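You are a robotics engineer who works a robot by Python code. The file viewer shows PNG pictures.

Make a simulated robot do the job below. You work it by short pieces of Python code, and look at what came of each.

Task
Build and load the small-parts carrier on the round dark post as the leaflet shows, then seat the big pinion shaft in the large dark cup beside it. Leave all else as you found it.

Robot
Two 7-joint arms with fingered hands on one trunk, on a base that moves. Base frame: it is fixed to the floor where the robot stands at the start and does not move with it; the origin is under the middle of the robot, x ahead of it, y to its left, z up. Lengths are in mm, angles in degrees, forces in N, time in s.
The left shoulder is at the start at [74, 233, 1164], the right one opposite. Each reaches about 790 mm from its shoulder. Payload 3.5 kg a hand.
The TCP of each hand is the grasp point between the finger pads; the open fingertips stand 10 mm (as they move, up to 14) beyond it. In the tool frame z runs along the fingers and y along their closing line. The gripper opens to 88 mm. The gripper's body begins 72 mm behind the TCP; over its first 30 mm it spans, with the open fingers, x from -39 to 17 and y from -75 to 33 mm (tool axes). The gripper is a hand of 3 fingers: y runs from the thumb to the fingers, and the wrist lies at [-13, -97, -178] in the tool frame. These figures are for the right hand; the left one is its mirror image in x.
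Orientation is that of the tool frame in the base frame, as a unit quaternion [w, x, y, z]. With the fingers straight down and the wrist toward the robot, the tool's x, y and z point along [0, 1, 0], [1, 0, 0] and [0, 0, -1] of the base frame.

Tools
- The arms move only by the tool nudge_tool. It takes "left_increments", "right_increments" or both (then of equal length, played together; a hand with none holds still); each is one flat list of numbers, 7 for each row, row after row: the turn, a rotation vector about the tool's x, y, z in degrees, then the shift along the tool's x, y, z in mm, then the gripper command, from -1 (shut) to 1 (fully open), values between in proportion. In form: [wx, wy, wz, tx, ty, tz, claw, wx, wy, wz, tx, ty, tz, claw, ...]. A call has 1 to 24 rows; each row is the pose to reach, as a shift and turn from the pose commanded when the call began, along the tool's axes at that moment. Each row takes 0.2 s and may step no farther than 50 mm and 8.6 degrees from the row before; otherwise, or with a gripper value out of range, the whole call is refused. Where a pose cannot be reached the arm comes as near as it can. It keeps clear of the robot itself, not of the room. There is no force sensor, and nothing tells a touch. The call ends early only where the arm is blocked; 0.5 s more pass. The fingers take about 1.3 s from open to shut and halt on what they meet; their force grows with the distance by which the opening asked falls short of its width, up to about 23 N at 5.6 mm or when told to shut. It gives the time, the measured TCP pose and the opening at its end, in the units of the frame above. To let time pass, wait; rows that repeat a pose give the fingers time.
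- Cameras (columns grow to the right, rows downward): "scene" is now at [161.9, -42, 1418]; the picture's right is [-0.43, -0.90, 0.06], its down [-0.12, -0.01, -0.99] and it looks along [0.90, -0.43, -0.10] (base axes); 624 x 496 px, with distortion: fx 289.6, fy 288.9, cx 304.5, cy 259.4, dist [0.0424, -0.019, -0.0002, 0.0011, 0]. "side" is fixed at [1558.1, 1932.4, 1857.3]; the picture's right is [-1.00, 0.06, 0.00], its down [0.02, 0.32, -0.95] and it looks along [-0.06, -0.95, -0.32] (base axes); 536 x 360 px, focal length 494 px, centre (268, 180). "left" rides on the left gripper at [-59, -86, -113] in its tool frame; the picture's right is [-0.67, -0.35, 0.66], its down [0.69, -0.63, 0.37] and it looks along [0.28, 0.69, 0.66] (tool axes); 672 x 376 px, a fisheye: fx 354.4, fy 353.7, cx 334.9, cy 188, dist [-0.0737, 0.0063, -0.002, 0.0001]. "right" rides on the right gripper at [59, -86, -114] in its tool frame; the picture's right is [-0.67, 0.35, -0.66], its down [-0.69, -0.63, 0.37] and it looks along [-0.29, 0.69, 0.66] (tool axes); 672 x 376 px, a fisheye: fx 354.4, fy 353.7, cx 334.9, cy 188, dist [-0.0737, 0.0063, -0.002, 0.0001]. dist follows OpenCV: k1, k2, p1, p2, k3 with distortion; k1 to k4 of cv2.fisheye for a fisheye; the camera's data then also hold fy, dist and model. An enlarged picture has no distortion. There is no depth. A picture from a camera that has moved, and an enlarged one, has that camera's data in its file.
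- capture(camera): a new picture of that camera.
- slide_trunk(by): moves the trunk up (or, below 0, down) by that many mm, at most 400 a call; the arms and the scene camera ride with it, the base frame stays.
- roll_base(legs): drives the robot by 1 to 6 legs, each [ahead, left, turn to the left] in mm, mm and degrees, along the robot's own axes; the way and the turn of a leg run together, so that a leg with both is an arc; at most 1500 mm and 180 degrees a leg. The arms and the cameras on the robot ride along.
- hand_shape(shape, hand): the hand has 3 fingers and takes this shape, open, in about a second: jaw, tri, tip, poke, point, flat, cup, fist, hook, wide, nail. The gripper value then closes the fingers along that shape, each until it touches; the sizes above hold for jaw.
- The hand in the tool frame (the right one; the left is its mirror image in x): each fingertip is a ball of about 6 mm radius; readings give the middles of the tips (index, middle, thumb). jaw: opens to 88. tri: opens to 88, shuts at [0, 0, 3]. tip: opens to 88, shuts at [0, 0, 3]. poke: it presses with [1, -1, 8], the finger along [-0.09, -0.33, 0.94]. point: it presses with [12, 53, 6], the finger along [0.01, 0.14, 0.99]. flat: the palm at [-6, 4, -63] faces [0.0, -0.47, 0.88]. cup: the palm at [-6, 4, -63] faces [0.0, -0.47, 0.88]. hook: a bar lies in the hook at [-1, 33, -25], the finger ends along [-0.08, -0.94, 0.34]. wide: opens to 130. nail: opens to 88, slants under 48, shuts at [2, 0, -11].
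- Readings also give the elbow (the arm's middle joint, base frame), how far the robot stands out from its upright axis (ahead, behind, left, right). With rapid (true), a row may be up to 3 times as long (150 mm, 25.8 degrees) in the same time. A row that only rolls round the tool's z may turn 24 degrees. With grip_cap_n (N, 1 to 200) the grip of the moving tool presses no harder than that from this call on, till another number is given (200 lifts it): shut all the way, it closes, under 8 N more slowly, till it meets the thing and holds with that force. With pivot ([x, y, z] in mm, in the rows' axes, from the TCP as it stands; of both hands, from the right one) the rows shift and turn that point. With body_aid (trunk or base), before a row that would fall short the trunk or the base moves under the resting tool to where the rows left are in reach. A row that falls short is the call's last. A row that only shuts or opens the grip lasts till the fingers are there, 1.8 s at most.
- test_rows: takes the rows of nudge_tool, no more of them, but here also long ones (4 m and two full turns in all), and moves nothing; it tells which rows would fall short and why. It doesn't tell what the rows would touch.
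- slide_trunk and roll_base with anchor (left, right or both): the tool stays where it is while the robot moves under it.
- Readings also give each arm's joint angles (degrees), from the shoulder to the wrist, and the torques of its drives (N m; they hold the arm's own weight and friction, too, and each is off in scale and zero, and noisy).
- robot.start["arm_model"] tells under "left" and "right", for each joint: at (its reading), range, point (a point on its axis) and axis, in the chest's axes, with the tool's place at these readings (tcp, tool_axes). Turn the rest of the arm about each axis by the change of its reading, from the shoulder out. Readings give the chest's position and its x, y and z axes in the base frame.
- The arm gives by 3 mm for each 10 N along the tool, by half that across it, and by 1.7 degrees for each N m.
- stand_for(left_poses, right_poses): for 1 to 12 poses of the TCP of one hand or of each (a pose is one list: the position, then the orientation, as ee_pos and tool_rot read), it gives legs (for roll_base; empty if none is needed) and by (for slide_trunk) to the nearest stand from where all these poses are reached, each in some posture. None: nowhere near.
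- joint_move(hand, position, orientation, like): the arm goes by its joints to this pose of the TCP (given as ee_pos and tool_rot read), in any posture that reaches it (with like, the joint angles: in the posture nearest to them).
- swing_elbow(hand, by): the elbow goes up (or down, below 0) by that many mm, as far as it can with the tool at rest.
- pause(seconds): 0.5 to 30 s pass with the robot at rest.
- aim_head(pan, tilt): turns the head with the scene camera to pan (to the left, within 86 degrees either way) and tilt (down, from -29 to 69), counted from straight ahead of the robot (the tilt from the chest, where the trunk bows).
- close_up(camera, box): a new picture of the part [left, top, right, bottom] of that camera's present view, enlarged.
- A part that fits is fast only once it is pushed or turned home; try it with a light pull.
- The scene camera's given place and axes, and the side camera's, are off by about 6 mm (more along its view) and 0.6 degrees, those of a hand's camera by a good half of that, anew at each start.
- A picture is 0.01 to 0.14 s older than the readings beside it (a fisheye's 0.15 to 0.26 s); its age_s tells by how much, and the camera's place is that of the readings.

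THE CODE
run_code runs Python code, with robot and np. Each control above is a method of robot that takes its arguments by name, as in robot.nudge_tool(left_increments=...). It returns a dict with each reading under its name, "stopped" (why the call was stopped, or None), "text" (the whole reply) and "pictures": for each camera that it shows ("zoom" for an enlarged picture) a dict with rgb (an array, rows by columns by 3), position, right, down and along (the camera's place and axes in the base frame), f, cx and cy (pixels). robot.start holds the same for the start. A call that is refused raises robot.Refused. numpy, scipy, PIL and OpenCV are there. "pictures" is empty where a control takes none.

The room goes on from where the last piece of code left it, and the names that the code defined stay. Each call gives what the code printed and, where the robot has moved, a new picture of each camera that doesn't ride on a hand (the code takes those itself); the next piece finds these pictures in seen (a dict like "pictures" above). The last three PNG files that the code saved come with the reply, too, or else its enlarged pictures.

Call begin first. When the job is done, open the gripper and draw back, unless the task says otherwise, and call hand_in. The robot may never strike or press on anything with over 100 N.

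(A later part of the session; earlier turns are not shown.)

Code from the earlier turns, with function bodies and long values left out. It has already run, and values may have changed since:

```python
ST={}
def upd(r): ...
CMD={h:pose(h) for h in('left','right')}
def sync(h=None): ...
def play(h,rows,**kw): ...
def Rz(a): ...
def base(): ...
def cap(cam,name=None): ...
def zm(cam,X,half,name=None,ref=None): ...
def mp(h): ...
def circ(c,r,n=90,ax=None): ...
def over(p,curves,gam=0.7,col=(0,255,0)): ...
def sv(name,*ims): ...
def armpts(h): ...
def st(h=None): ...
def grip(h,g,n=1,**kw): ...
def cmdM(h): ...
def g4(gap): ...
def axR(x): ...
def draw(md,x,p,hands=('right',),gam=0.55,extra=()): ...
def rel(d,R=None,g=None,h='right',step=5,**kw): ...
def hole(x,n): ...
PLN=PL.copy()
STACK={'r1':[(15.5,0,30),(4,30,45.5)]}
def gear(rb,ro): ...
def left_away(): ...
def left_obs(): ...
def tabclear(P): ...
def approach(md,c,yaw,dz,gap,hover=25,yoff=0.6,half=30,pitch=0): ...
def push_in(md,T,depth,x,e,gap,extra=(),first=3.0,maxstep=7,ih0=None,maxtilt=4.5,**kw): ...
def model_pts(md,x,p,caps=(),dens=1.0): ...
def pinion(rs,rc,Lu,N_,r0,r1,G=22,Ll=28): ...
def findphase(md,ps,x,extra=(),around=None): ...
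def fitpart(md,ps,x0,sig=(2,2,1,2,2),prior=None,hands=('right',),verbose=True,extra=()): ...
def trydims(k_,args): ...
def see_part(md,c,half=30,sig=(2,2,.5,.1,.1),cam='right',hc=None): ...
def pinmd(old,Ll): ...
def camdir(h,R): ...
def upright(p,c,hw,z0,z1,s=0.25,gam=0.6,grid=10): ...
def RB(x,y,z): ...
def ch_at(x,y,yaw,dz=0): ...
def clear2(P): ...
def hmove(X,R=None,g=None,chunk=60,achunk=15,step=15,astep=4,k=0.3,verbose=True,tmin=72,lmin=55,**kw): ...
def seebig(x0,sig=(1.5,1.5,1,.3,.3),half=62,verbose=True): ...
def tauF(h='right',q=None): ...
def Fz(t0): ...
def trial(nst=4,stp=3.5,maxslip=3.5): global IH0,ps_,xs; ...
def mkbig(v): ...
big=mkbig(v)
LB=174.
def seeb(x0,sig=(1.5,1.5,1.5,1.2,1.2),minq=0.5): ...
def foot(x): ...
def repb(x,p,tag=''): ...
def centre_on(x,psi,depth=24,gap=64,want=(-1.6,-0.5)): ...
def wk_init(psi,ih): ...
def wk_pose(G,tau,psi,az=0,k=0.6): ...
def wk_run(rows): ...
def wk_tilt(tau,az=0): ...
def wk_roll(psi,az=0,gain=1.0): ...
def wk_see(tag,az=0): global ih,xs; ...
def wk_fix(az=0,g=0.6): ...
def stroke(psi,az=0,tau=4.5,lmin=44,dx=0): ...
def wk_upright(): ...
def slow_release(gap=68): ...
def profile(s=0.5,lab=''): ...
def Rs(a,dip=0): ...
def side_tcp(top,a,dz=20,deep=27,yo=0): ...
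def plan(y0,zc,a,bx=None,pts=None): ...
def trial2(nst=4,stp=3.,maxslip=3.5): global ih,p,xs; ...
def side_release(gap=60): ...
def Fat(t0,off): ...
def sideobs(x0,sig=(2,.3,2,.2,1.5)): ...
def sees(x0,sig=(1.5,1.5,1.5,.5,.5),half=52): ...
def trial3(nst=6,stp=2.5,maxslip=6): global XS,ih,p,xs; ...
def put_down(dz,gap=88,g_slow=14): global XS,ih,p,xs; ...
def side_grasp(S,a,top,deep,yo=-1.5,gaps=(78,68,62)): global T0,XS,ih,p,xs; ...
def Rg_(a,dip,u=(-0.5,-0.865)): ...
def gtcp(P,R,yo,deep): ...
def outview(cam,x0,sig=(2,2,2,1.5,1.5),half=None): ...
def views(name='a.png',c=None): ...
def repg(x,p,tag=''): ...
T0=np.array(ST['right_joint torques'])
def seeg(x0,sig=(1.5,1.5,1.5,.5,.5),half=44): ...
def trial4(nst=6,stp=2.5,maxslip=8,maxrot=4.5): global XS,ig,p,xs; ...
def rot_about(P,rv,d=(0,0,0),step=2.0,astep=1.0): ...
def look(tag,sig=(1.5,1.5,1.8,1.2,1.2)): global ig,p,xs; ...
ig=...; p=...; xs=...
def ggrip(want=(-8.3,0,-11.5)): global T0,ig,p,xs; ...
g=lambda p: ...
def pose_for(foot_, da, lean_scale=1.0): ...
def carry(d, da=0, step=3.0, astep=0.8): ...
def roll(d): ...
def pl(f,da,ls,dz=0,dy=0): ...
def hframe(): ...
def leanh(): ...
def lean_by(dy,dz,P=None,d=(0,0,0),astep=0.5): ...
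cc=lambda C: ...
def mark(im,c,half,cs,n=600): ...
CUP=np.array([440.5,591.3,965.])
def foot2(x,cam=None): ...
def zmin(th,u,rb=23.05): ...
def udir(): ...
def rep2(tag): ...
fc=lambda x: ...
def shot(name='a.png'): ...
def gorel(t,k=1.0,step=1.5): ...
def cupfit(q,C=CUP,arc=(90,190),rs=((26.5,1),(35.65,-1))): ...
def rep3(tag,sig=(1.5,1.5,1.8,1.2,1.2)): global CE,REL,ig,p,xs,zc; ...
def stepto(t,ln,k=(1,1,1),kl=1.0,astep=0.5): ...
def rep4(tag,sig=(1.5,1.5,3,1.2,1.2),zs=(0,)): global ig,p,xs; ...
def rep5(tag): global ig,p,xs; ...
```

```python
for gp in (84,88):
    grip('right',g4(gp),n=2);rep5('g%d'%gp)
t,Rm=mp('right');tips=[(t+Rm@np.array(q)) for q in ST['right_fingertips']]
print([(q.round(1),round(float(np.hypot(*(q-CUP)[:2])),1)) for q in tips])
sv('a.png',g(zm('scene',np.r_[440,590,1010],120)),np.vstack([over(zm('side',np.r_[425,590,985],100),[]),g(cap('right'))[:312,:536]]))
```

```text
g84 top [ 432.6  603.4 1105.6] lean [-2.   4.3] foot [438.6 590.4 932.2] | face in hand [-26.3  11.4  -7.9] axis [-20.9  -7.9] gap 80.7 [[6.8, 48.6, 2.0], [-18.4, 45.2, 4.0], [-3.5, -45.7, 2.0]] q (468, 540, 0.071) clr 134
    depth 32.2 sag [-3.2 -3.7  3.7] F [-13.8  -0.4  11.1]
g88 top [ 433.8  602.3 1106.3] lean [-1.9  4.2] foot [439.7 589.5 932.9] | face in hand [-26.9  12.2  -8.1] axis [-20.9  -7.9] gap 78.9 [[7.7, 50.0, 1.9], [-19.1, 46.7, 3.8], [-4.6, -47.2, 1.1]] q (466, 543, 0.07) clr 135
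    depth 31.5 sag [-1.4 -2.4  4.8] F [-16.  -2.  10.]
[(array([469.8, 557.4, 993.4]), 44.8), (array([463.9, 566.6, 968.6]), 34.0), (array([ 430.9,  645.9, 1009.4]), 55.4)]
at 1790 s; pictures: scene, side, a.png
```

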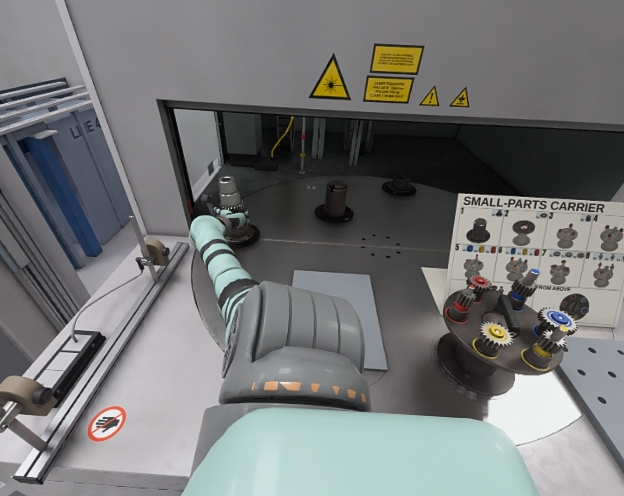

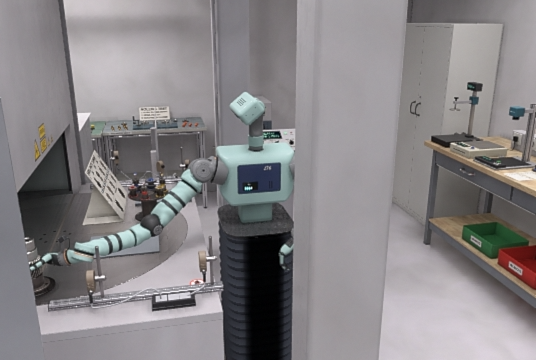

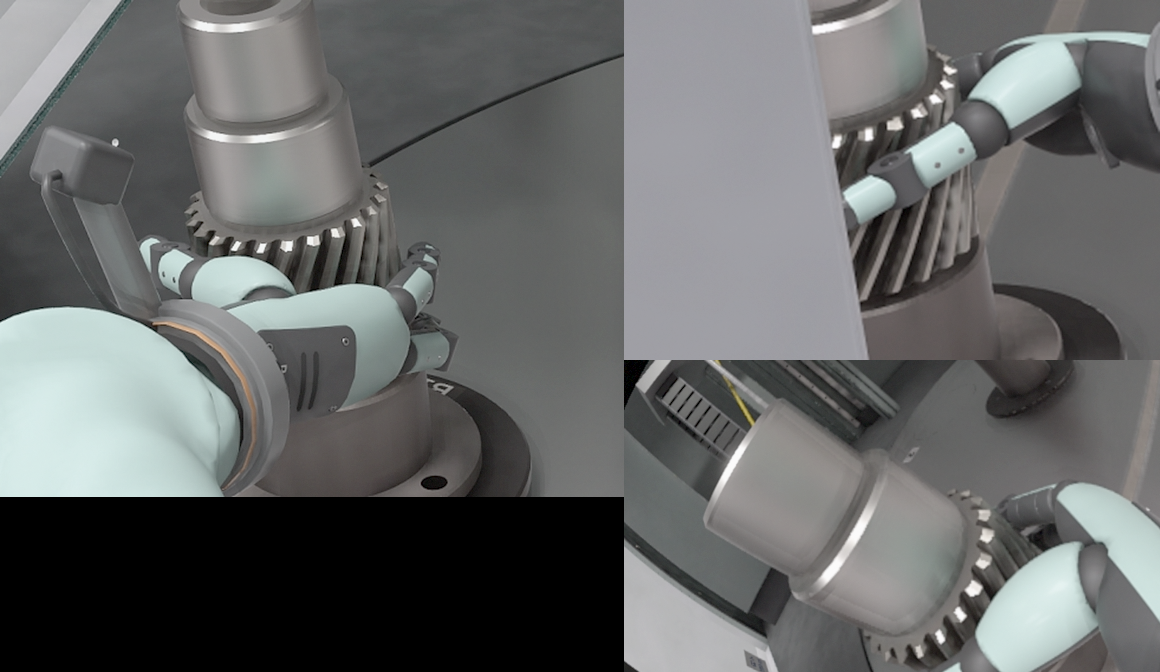

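```python
def tipsM():
    t,Rm=mp('right');tips=[(t+Rm@np.array(q)) for q in ST['right_fingertips']]
    print('    tips',[(q.round(1).tolist(),round(float(np.hypot(*(q-CUP)[:2])),1)) for q in tips])
for i in range(3):
    rel([1.6,-2.5,0.5],step=1);rep5('out%d'%i);tipsM()
    if udir()[1]<1.2: break
sv('a.png',g(zm('scene',np.r_[440,590,1010],120)),np.vstack([over(zm('side',np.r_[425,590,985],100),[]),g(cap('right'))[:312,:536]]))
```

```text
out0 top [ 434.   601.2 1105.8] lean [-1.9  4. ] foot [439.9 589.1 932.4] | face in hand [-27.8  10.1  -7.5] axis [-20.9  -8. ] gap 79.2 [[7.7, 50.0, 1.9], [-18.7, 45.4, 4.3], [-3.6, -47.7, 1.3]] q (464, 542, 0.069) clr 136
    depth 32.1 sag [-2.  -2.1  3.6] F [-13.4  -4.2  10.5]
    tips [([470.8, 555.2, 992.6], 47.1), ([464.9, 565.6, 968.6], 35.4), ([432.1, 644.0, 1009.8], 53.3)]
out1 top [ 438.4  589.  1101.5] lean [-0.3  0. ] foot [439.3 588.9 927.5] | face in hand [-30.4   8.5  -8.1] axis [-16.1  -8.4] gap 81.0 [[4.5, 49.7, 2.5], [-10.0, 49.7, 2.9], [0.0, -50.4, 1.0]] q (436, 522, 0.061) clr 136
    depth 36.9 sag [-1.7 -5.1 -1. ] F [-14.    4.5   4.8]
    tips [([472.3, 550.6, 986.0], 51.6), ([469.2, 553.7, 972.1], 47.3), ([433.6, 640.1, 1009.4], 49.3)]
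at 1799 s; pictures: scene, side, a.png
```

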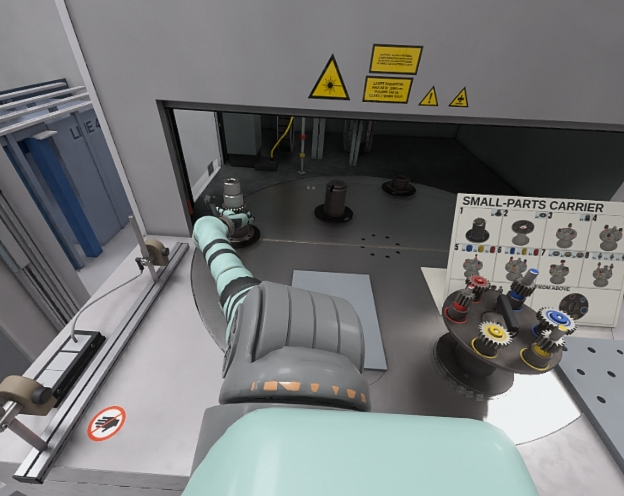

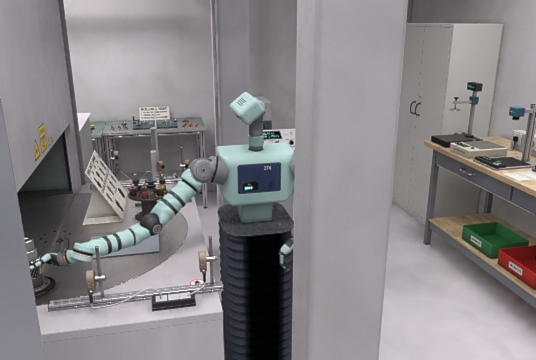

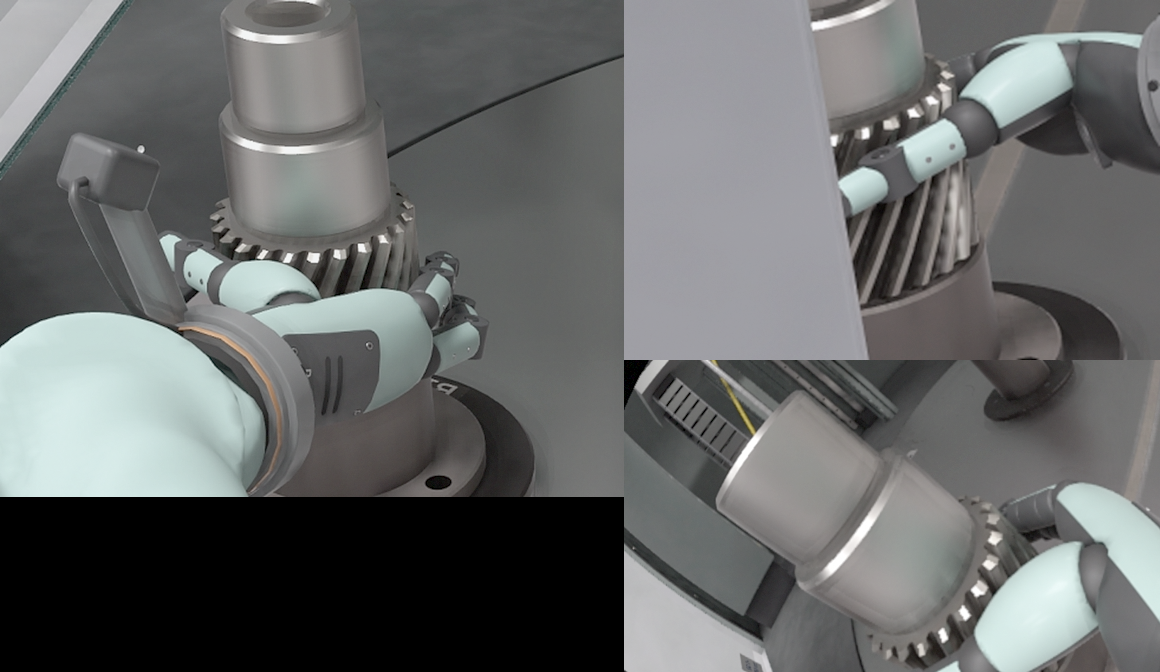

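```python
y,z=hframe()
rel(y*2+[0,0,6],step=2);tipsM()
rel(-z*30+[0,0,4],step=3);tipsM()
rel(-z*55+[0,0,15],step=6);upd(robot.pause(seconds=.6));st('right');print(clear2(armpts('right')))
p=zm('right',[440,590,1020],110);x=fitpart(big,[p],np.array([438.4,589,1101.5,0,0]),sig=(3,3,3,1.5,1.5),verbose=False);print(x,fitpart.q)
sv('a.png',g(zm('scene',np.r_[440,590,1010],140)),np.vstack([over(zm('side',np.r_[425,590,985],100),[]),g(cap('right'))[:312,:536]]))
sv('b.png',draw(big,x,p))
```

```text
tips [([472.5, 548.2, 993.6], 53.6), ([469.6, 551.0, 979.1], 49.7), ([434.2, 637.4, 1016.4], 46.6)]
    tips [([445.4, 535.6, 998.7], 55.9), ([442.6, 538.4, 984.2], 53.0), ([407.0, 624.8, 1021.5], 47.3)]
right [ 374.   558.5 1021.5] err [-2.1 -4.4 -0.2] rerr [ 0.1 -0.2  0.2] gap 80.1 elb [-60. 425. 992.] q [ 12.  27.  58.  82. 114.  67. -48.] pil 756
(np.float64(91.65440134135656), np.float64(551.3998947693747), np.float64(320.515875406605))
[ 436.62  587.57 1100.36   -0.05   -0.06] [(564, 753, 0.197)]
at 1809 s; pictures: scene, side, a.png, b.png
```

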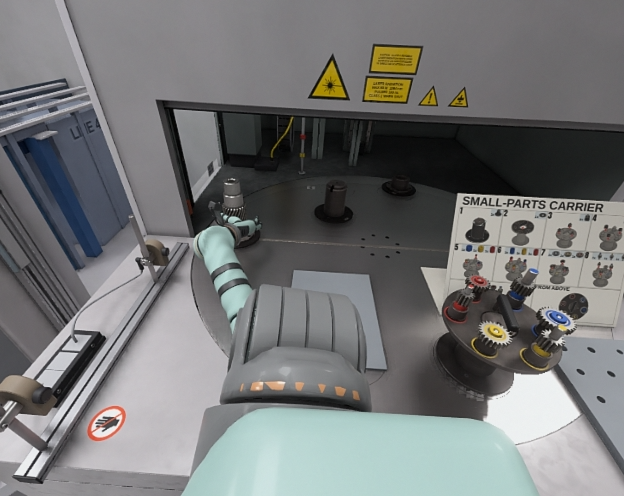

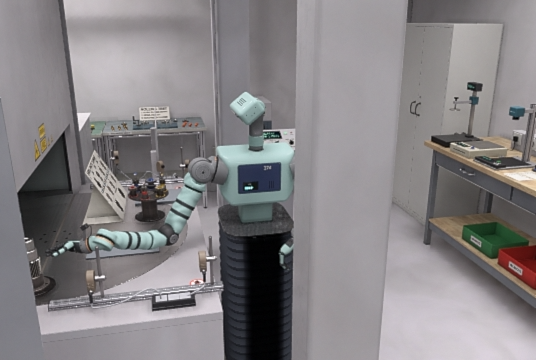

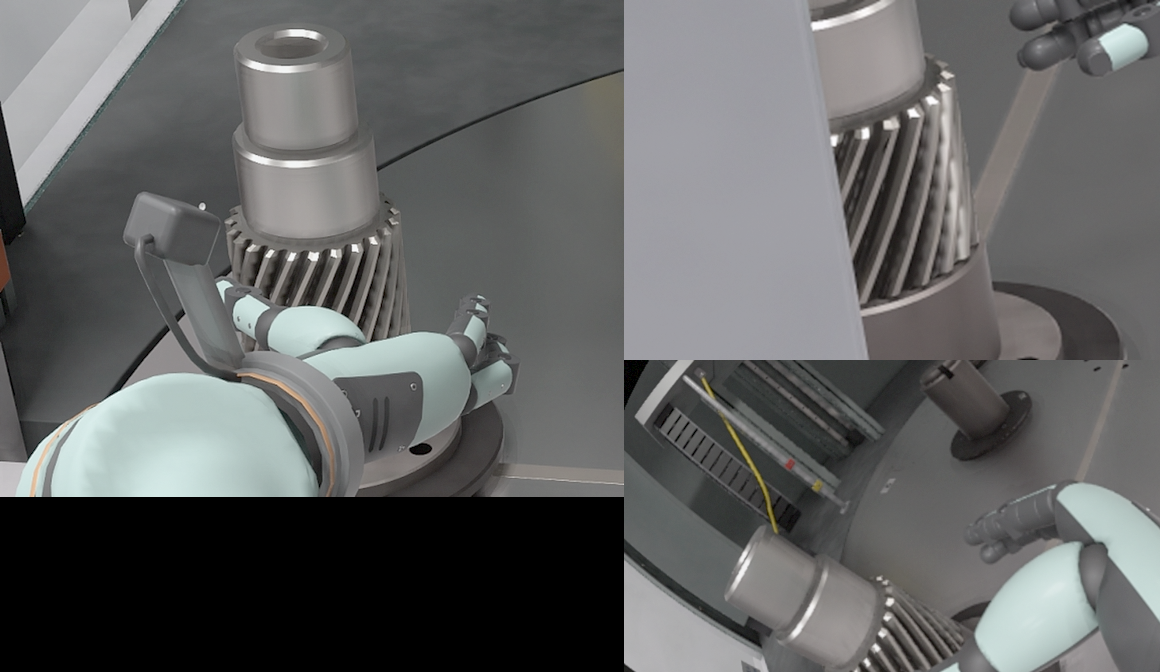

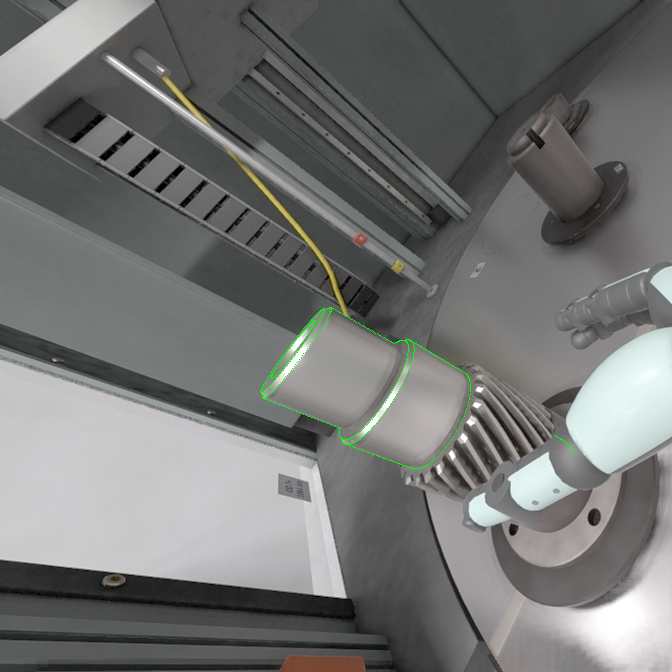

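```python
y,z=hframe()
rel(-z*20+[0,0,25],step=8)
r=upd(robot.slide_trunk(by=100));sync();print(r['stopped']);st();print(clear2(armpts('right')),ST['chest position'])
hmove(cmdM('right')+[-110,-70,20],chunk=50,step=12,k=0)
sv('a.png',g(zm('scene',np.r_[440,590,1000],140)),np.vstack([g(zm('side',np.r_[425,590,1000],160)),g(cap('right'))[:312,:536]]))
```

```text
None
left [-495.1  764.3 1061.9] err [0. 0. 0.] rerr [ 0. -0. -0.] gap 12.9 elb [-823.  649. 1287.] q [ 67.  43. -72. 102.  97. -68.  14.] 
right [ 357.8  549.7 1145.4] err [0. 0. 0.] rerr [-0. -0. -0.] gap 80.1 elb [ -64.  409. 1093.] q [  9.  26.  55.  88. 114.  74. -53.] pil 742
(np.float64(192.679023745098), np.float64(521.2821568970071), np.float64(245.56085396406272)) [1494.7, -166.5, 1344.9]
[ 323.  527. 1153.] elb [ -90.  391. 1075.] [  6.  21.  56. 101. 114.  78. -59.] carrier 175 leaflet 520 lintel 272 chest z 1345 gap 80.1
[ 285.  503. 1161.] elb [-119.  368. 1062.] [  2.  15.  56. 112. 114.  82. -64.] carrier 161 leaflet 511 lintel 303 chest z 1344 gap 80.1
[ 249.  480. 1166.] elb [-135.  339. 1057.] [ -4.  12.  53. 122. 113.  88. -66.] carrier 156 leaflet 501 lintel 334 chest z 1346 gap 80.1
at 1820 s; pictures: scene, side, a.png
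```

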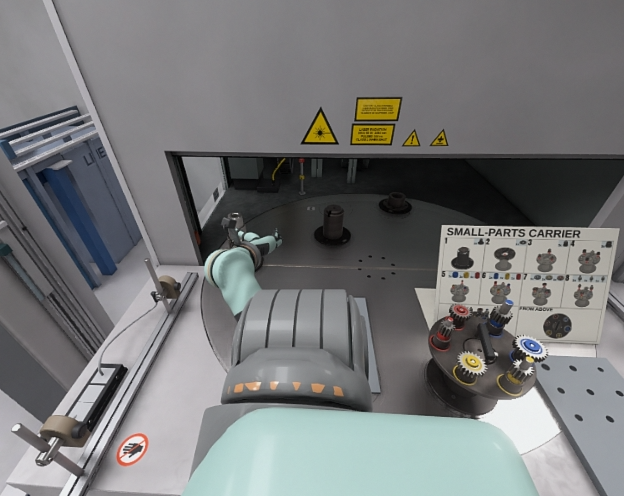

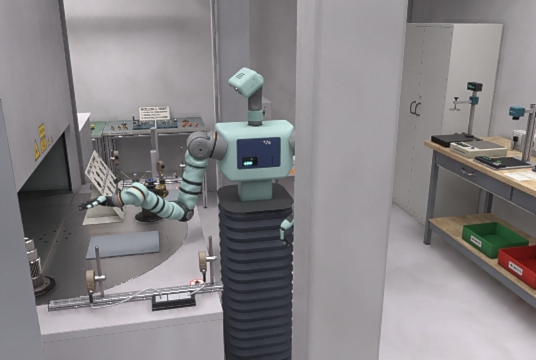

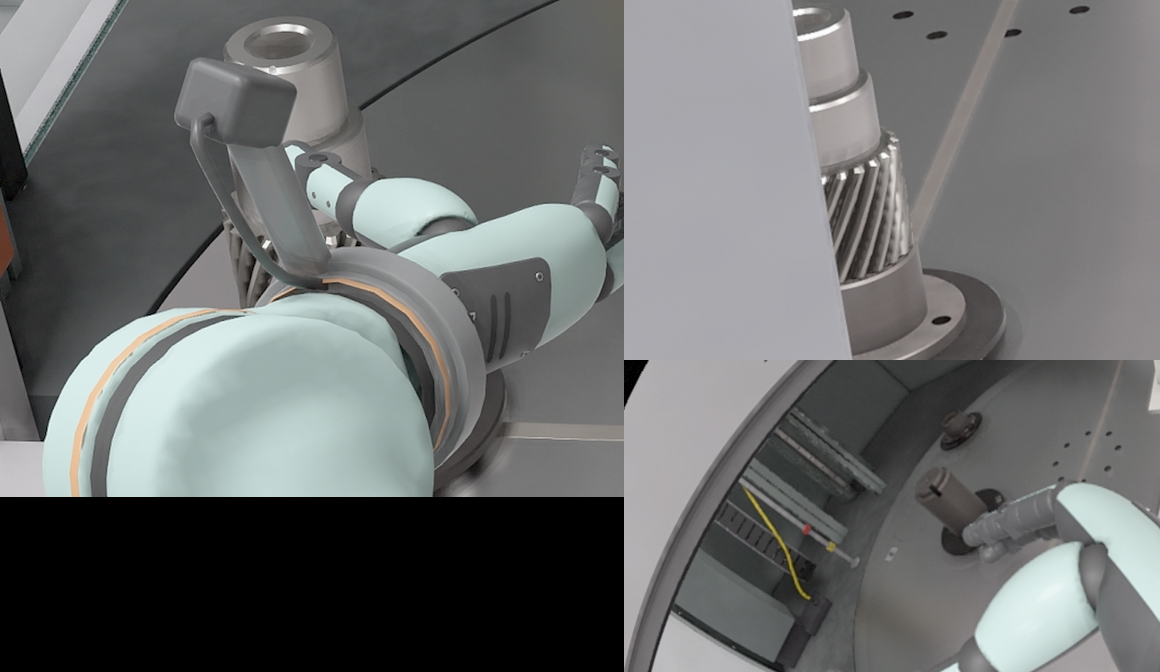

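```python
hmove([250,370,1175],R=Rz(-22)@CMD['right'][1],chunk=45,step=12,k=0)
upd(robot.pause(seconds=2))
sv('a.png',g(zm('scene',np.r_[440,590,1000],160)),g(zm('scene',np.r_[3.6,-8.2,1050],170)))
sv('b.png',g(zm('scene',np.r_[300,-200,1030],260)),g(zm('side',np.r_[3.6,-8.2,1030],220)))
st();print(ST['right_shape'],ST['left_shape'])
```

```text
[ 247.  443. 1169.] elb [-133.  325. 1056.] [ -6.  13.  54. 122. 108.  95. -66.] carrier 158 leaflet 484 lintel 331 chest z 1346 gap 80.1
[ 248.  407. 1173.] elb [-132.  329. 1057.] [ -6.  12.  58. 122. 102.  99. -66.] carrier 157 leaflet 466 lintel 325 chest z 1346 gap 80.1
[ 249.  371. 1175.] elb [-135.  331. 1055.] [ -5.  12.  62. 122.  98. 102. -68.] carrier 158 leaflet 446 lintel 317 chest z 1346 gap 80.1
left [-493.5  765.3 1064.1] err [1.5 1.  2.2] rerr [ 0.1  0.1 -0. ] gap 12.9 elb [-823.  650. 1290.] q [ 67.  43. -72. 102.  97. -68.  14.] 
right [ 249.   370.7 1175.4] err [-1.   0.7  0.4] rerr [0.3 0.1 0.2] gap 80.1 elb [-131.  331. 1059.] q [ -5.  12.  62. 122.  98. 102. -68.] pil 735
jaw jaw
at 1830 s; pictures: scene, side, a.png, b.png
```

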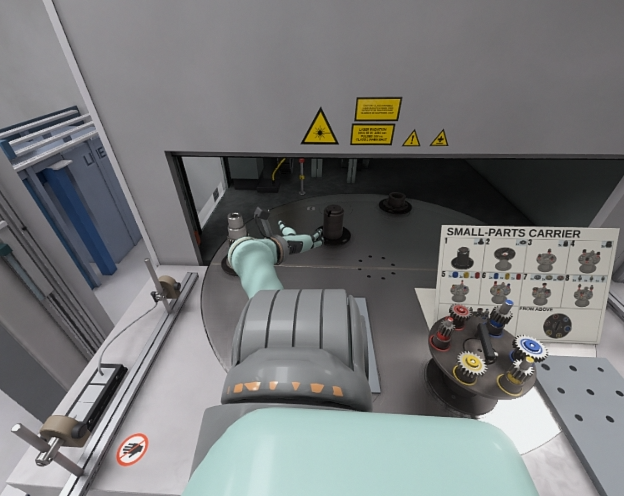

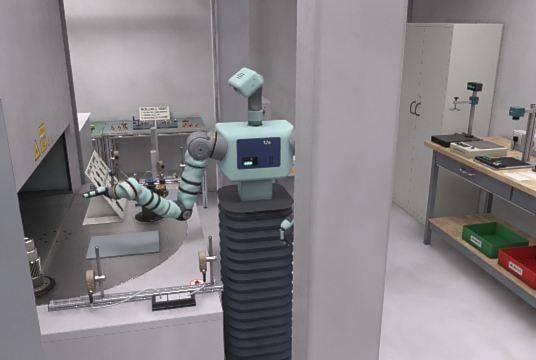

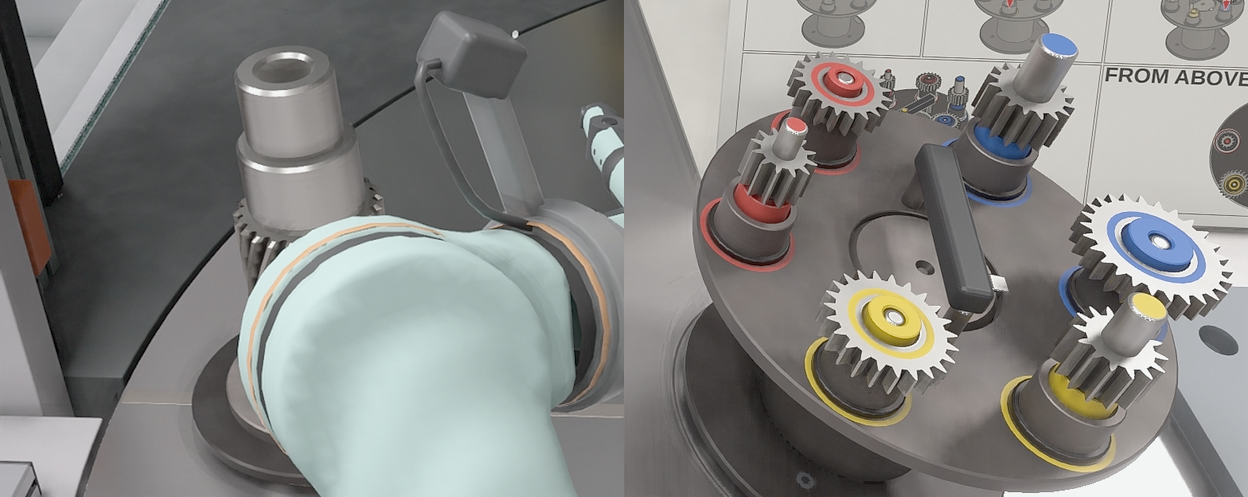

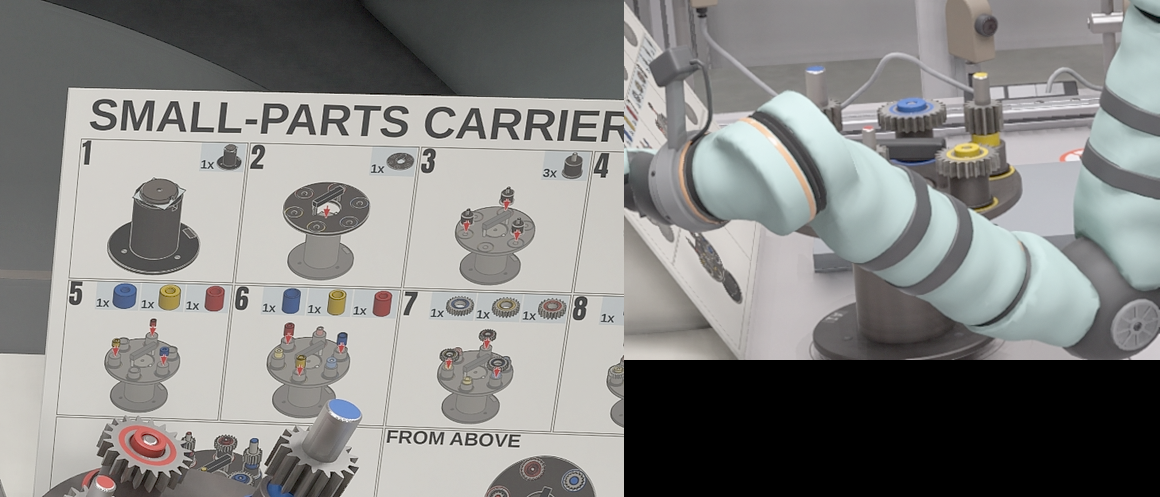

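```python
grip('left',1,n=2)
q=zm('scene',np.r_[3.6,-8.2,1050],170)
cs=[]
for n_,l in STACK.items():
    h=hole(PLN,n_);r_,z0,z1=l[-1];cs.append(circ(h+[0,0,z1],r_))
sv('a.png',over(q,cs))
upd(robot.aim_head(pan=80,tilt=45));sv('b.png',g(cap('scene')))
```

```text
at 1841 s; pictures: scene, side, a.png, b.png
```

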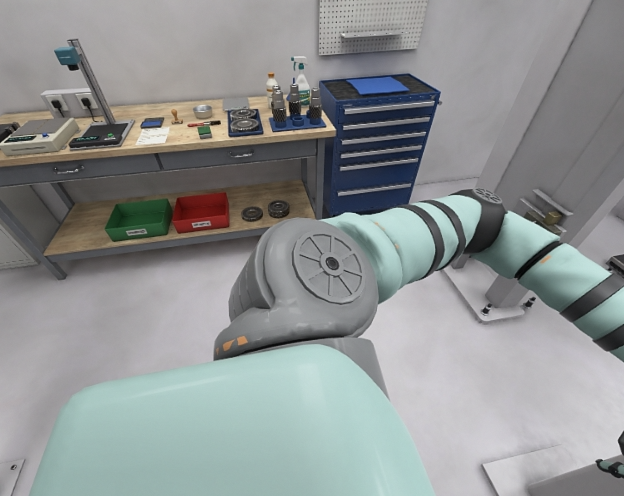

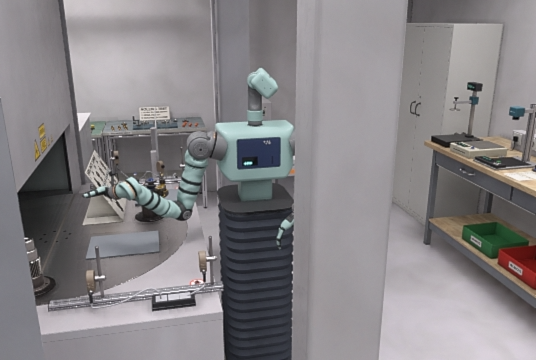

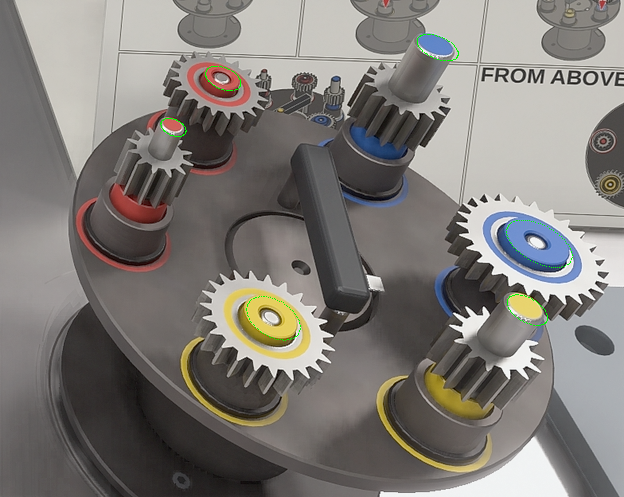

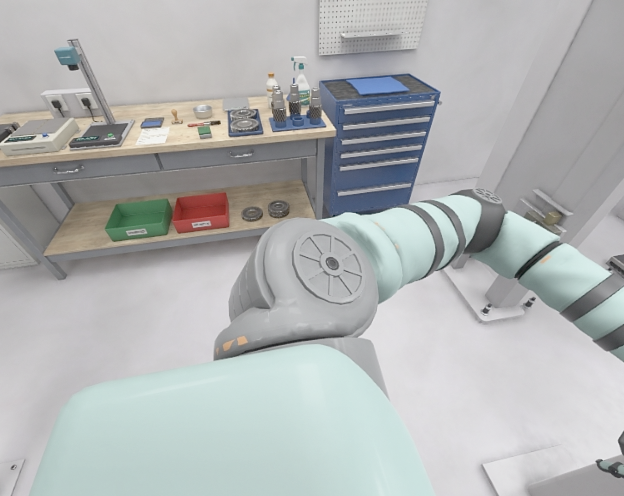

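```python
upd(robot.aim_head(pan=-80,tilt=28))
r=upd(robot.roll_base(legs=[[0.,300.,0.]]));sync();print(r['stopped'],base());st();print(clear2(armpts('right')))
hmove(cmdM('right')+[0,0,-70],chunk=35,step=12,k=0)
upd(robot.pause(seconds=2))
sv('a.png',g(zm('scene',np.r_[440,590,1000],160)),g(zm('side',np.r_[425,590,1000],170)))
sv('b.png',g(zm('scene',np.r_[100,-150,1000],380)),g(zm('side',np.r_[3.6,-8.2,1030],200)))
```

```text
None [-753.58  354.61   87.8 ]
left [-784.5  775.3 1063.7] err [0. 0. 0.] rerr [ 0. -0. -0.] gap 81.3 elb [-1110.   660.  1292.] q [ 67.  43. -72. 102.  97. -68.  14.] 
right [ -44.5  375.7 1176. ] err [0. 0. 0.] rerr [-0. -0. -0.] gap 80.1 elb [-426.  341. 1059.] q [ -5.  12.  62. 122.  98. 102. -68.] pil 704
(np.float64(240.33048083830616), np.float64(622.2442830272839), np.float64(602.4807498373154))
[ -43.  375. 1140.] elb [-439.  328. 1054.] [ -7.  10.  59. 118.  98.  98. -59.] carrier 236 leaflet 620 lintel 607 chest z 1346 gap 80.1
[ -43.  376. 1106.] elb [-448.  321. 1051.] [ -9.   8.  57. 114.  99.  95. -51.] carrier 225 leaflet 621 lintel 616 chest z 1346 gap 80.1
at 1855 s; pictures: scene, side, a.png, b.png
```

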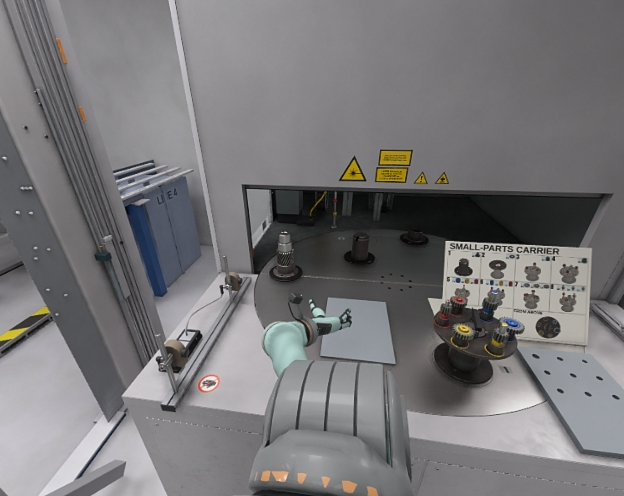

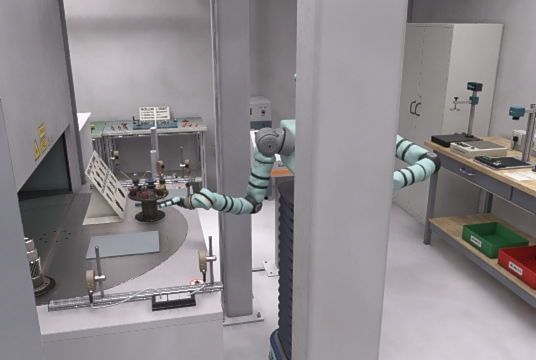

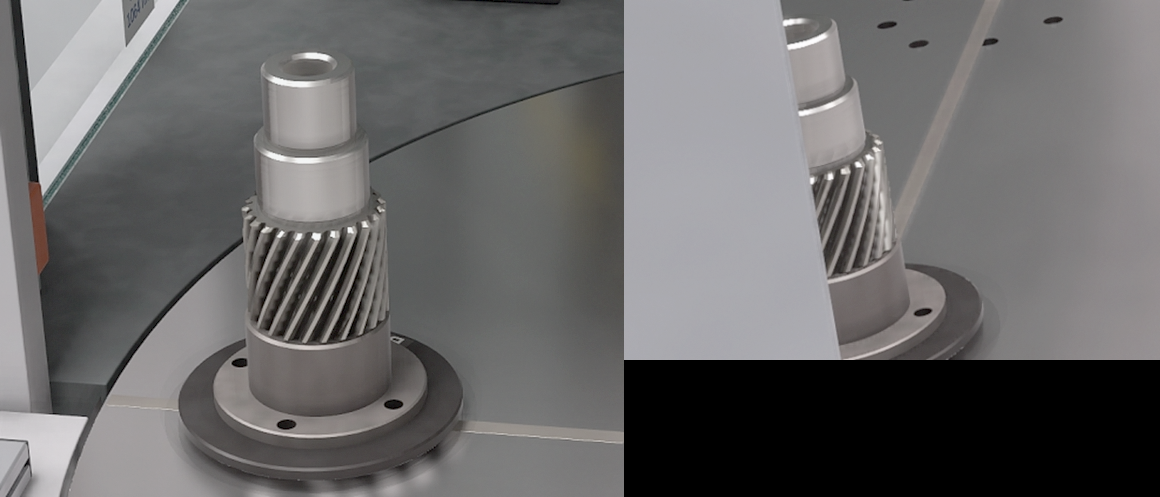

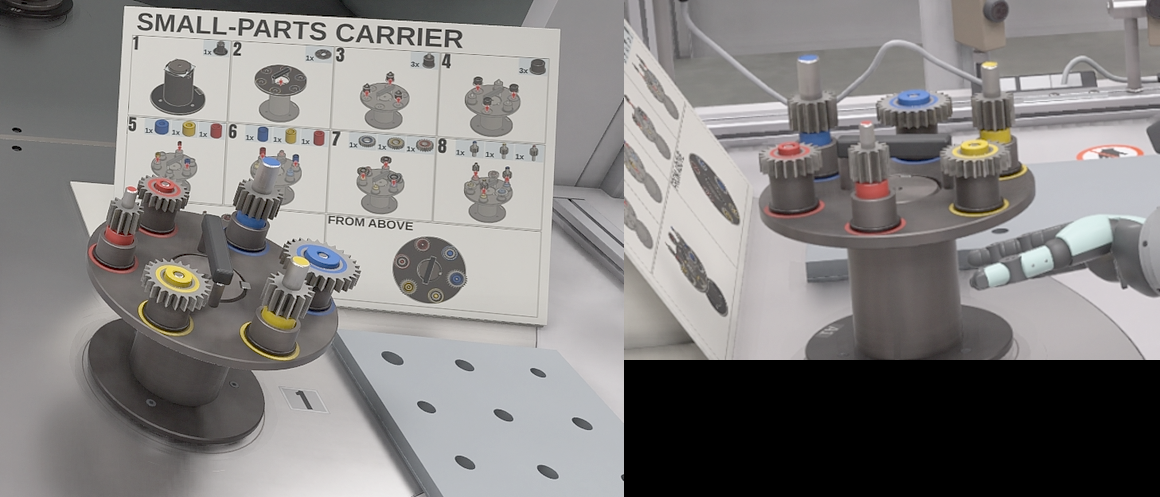

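Request:
hand_in()

```text
Handed in.
```

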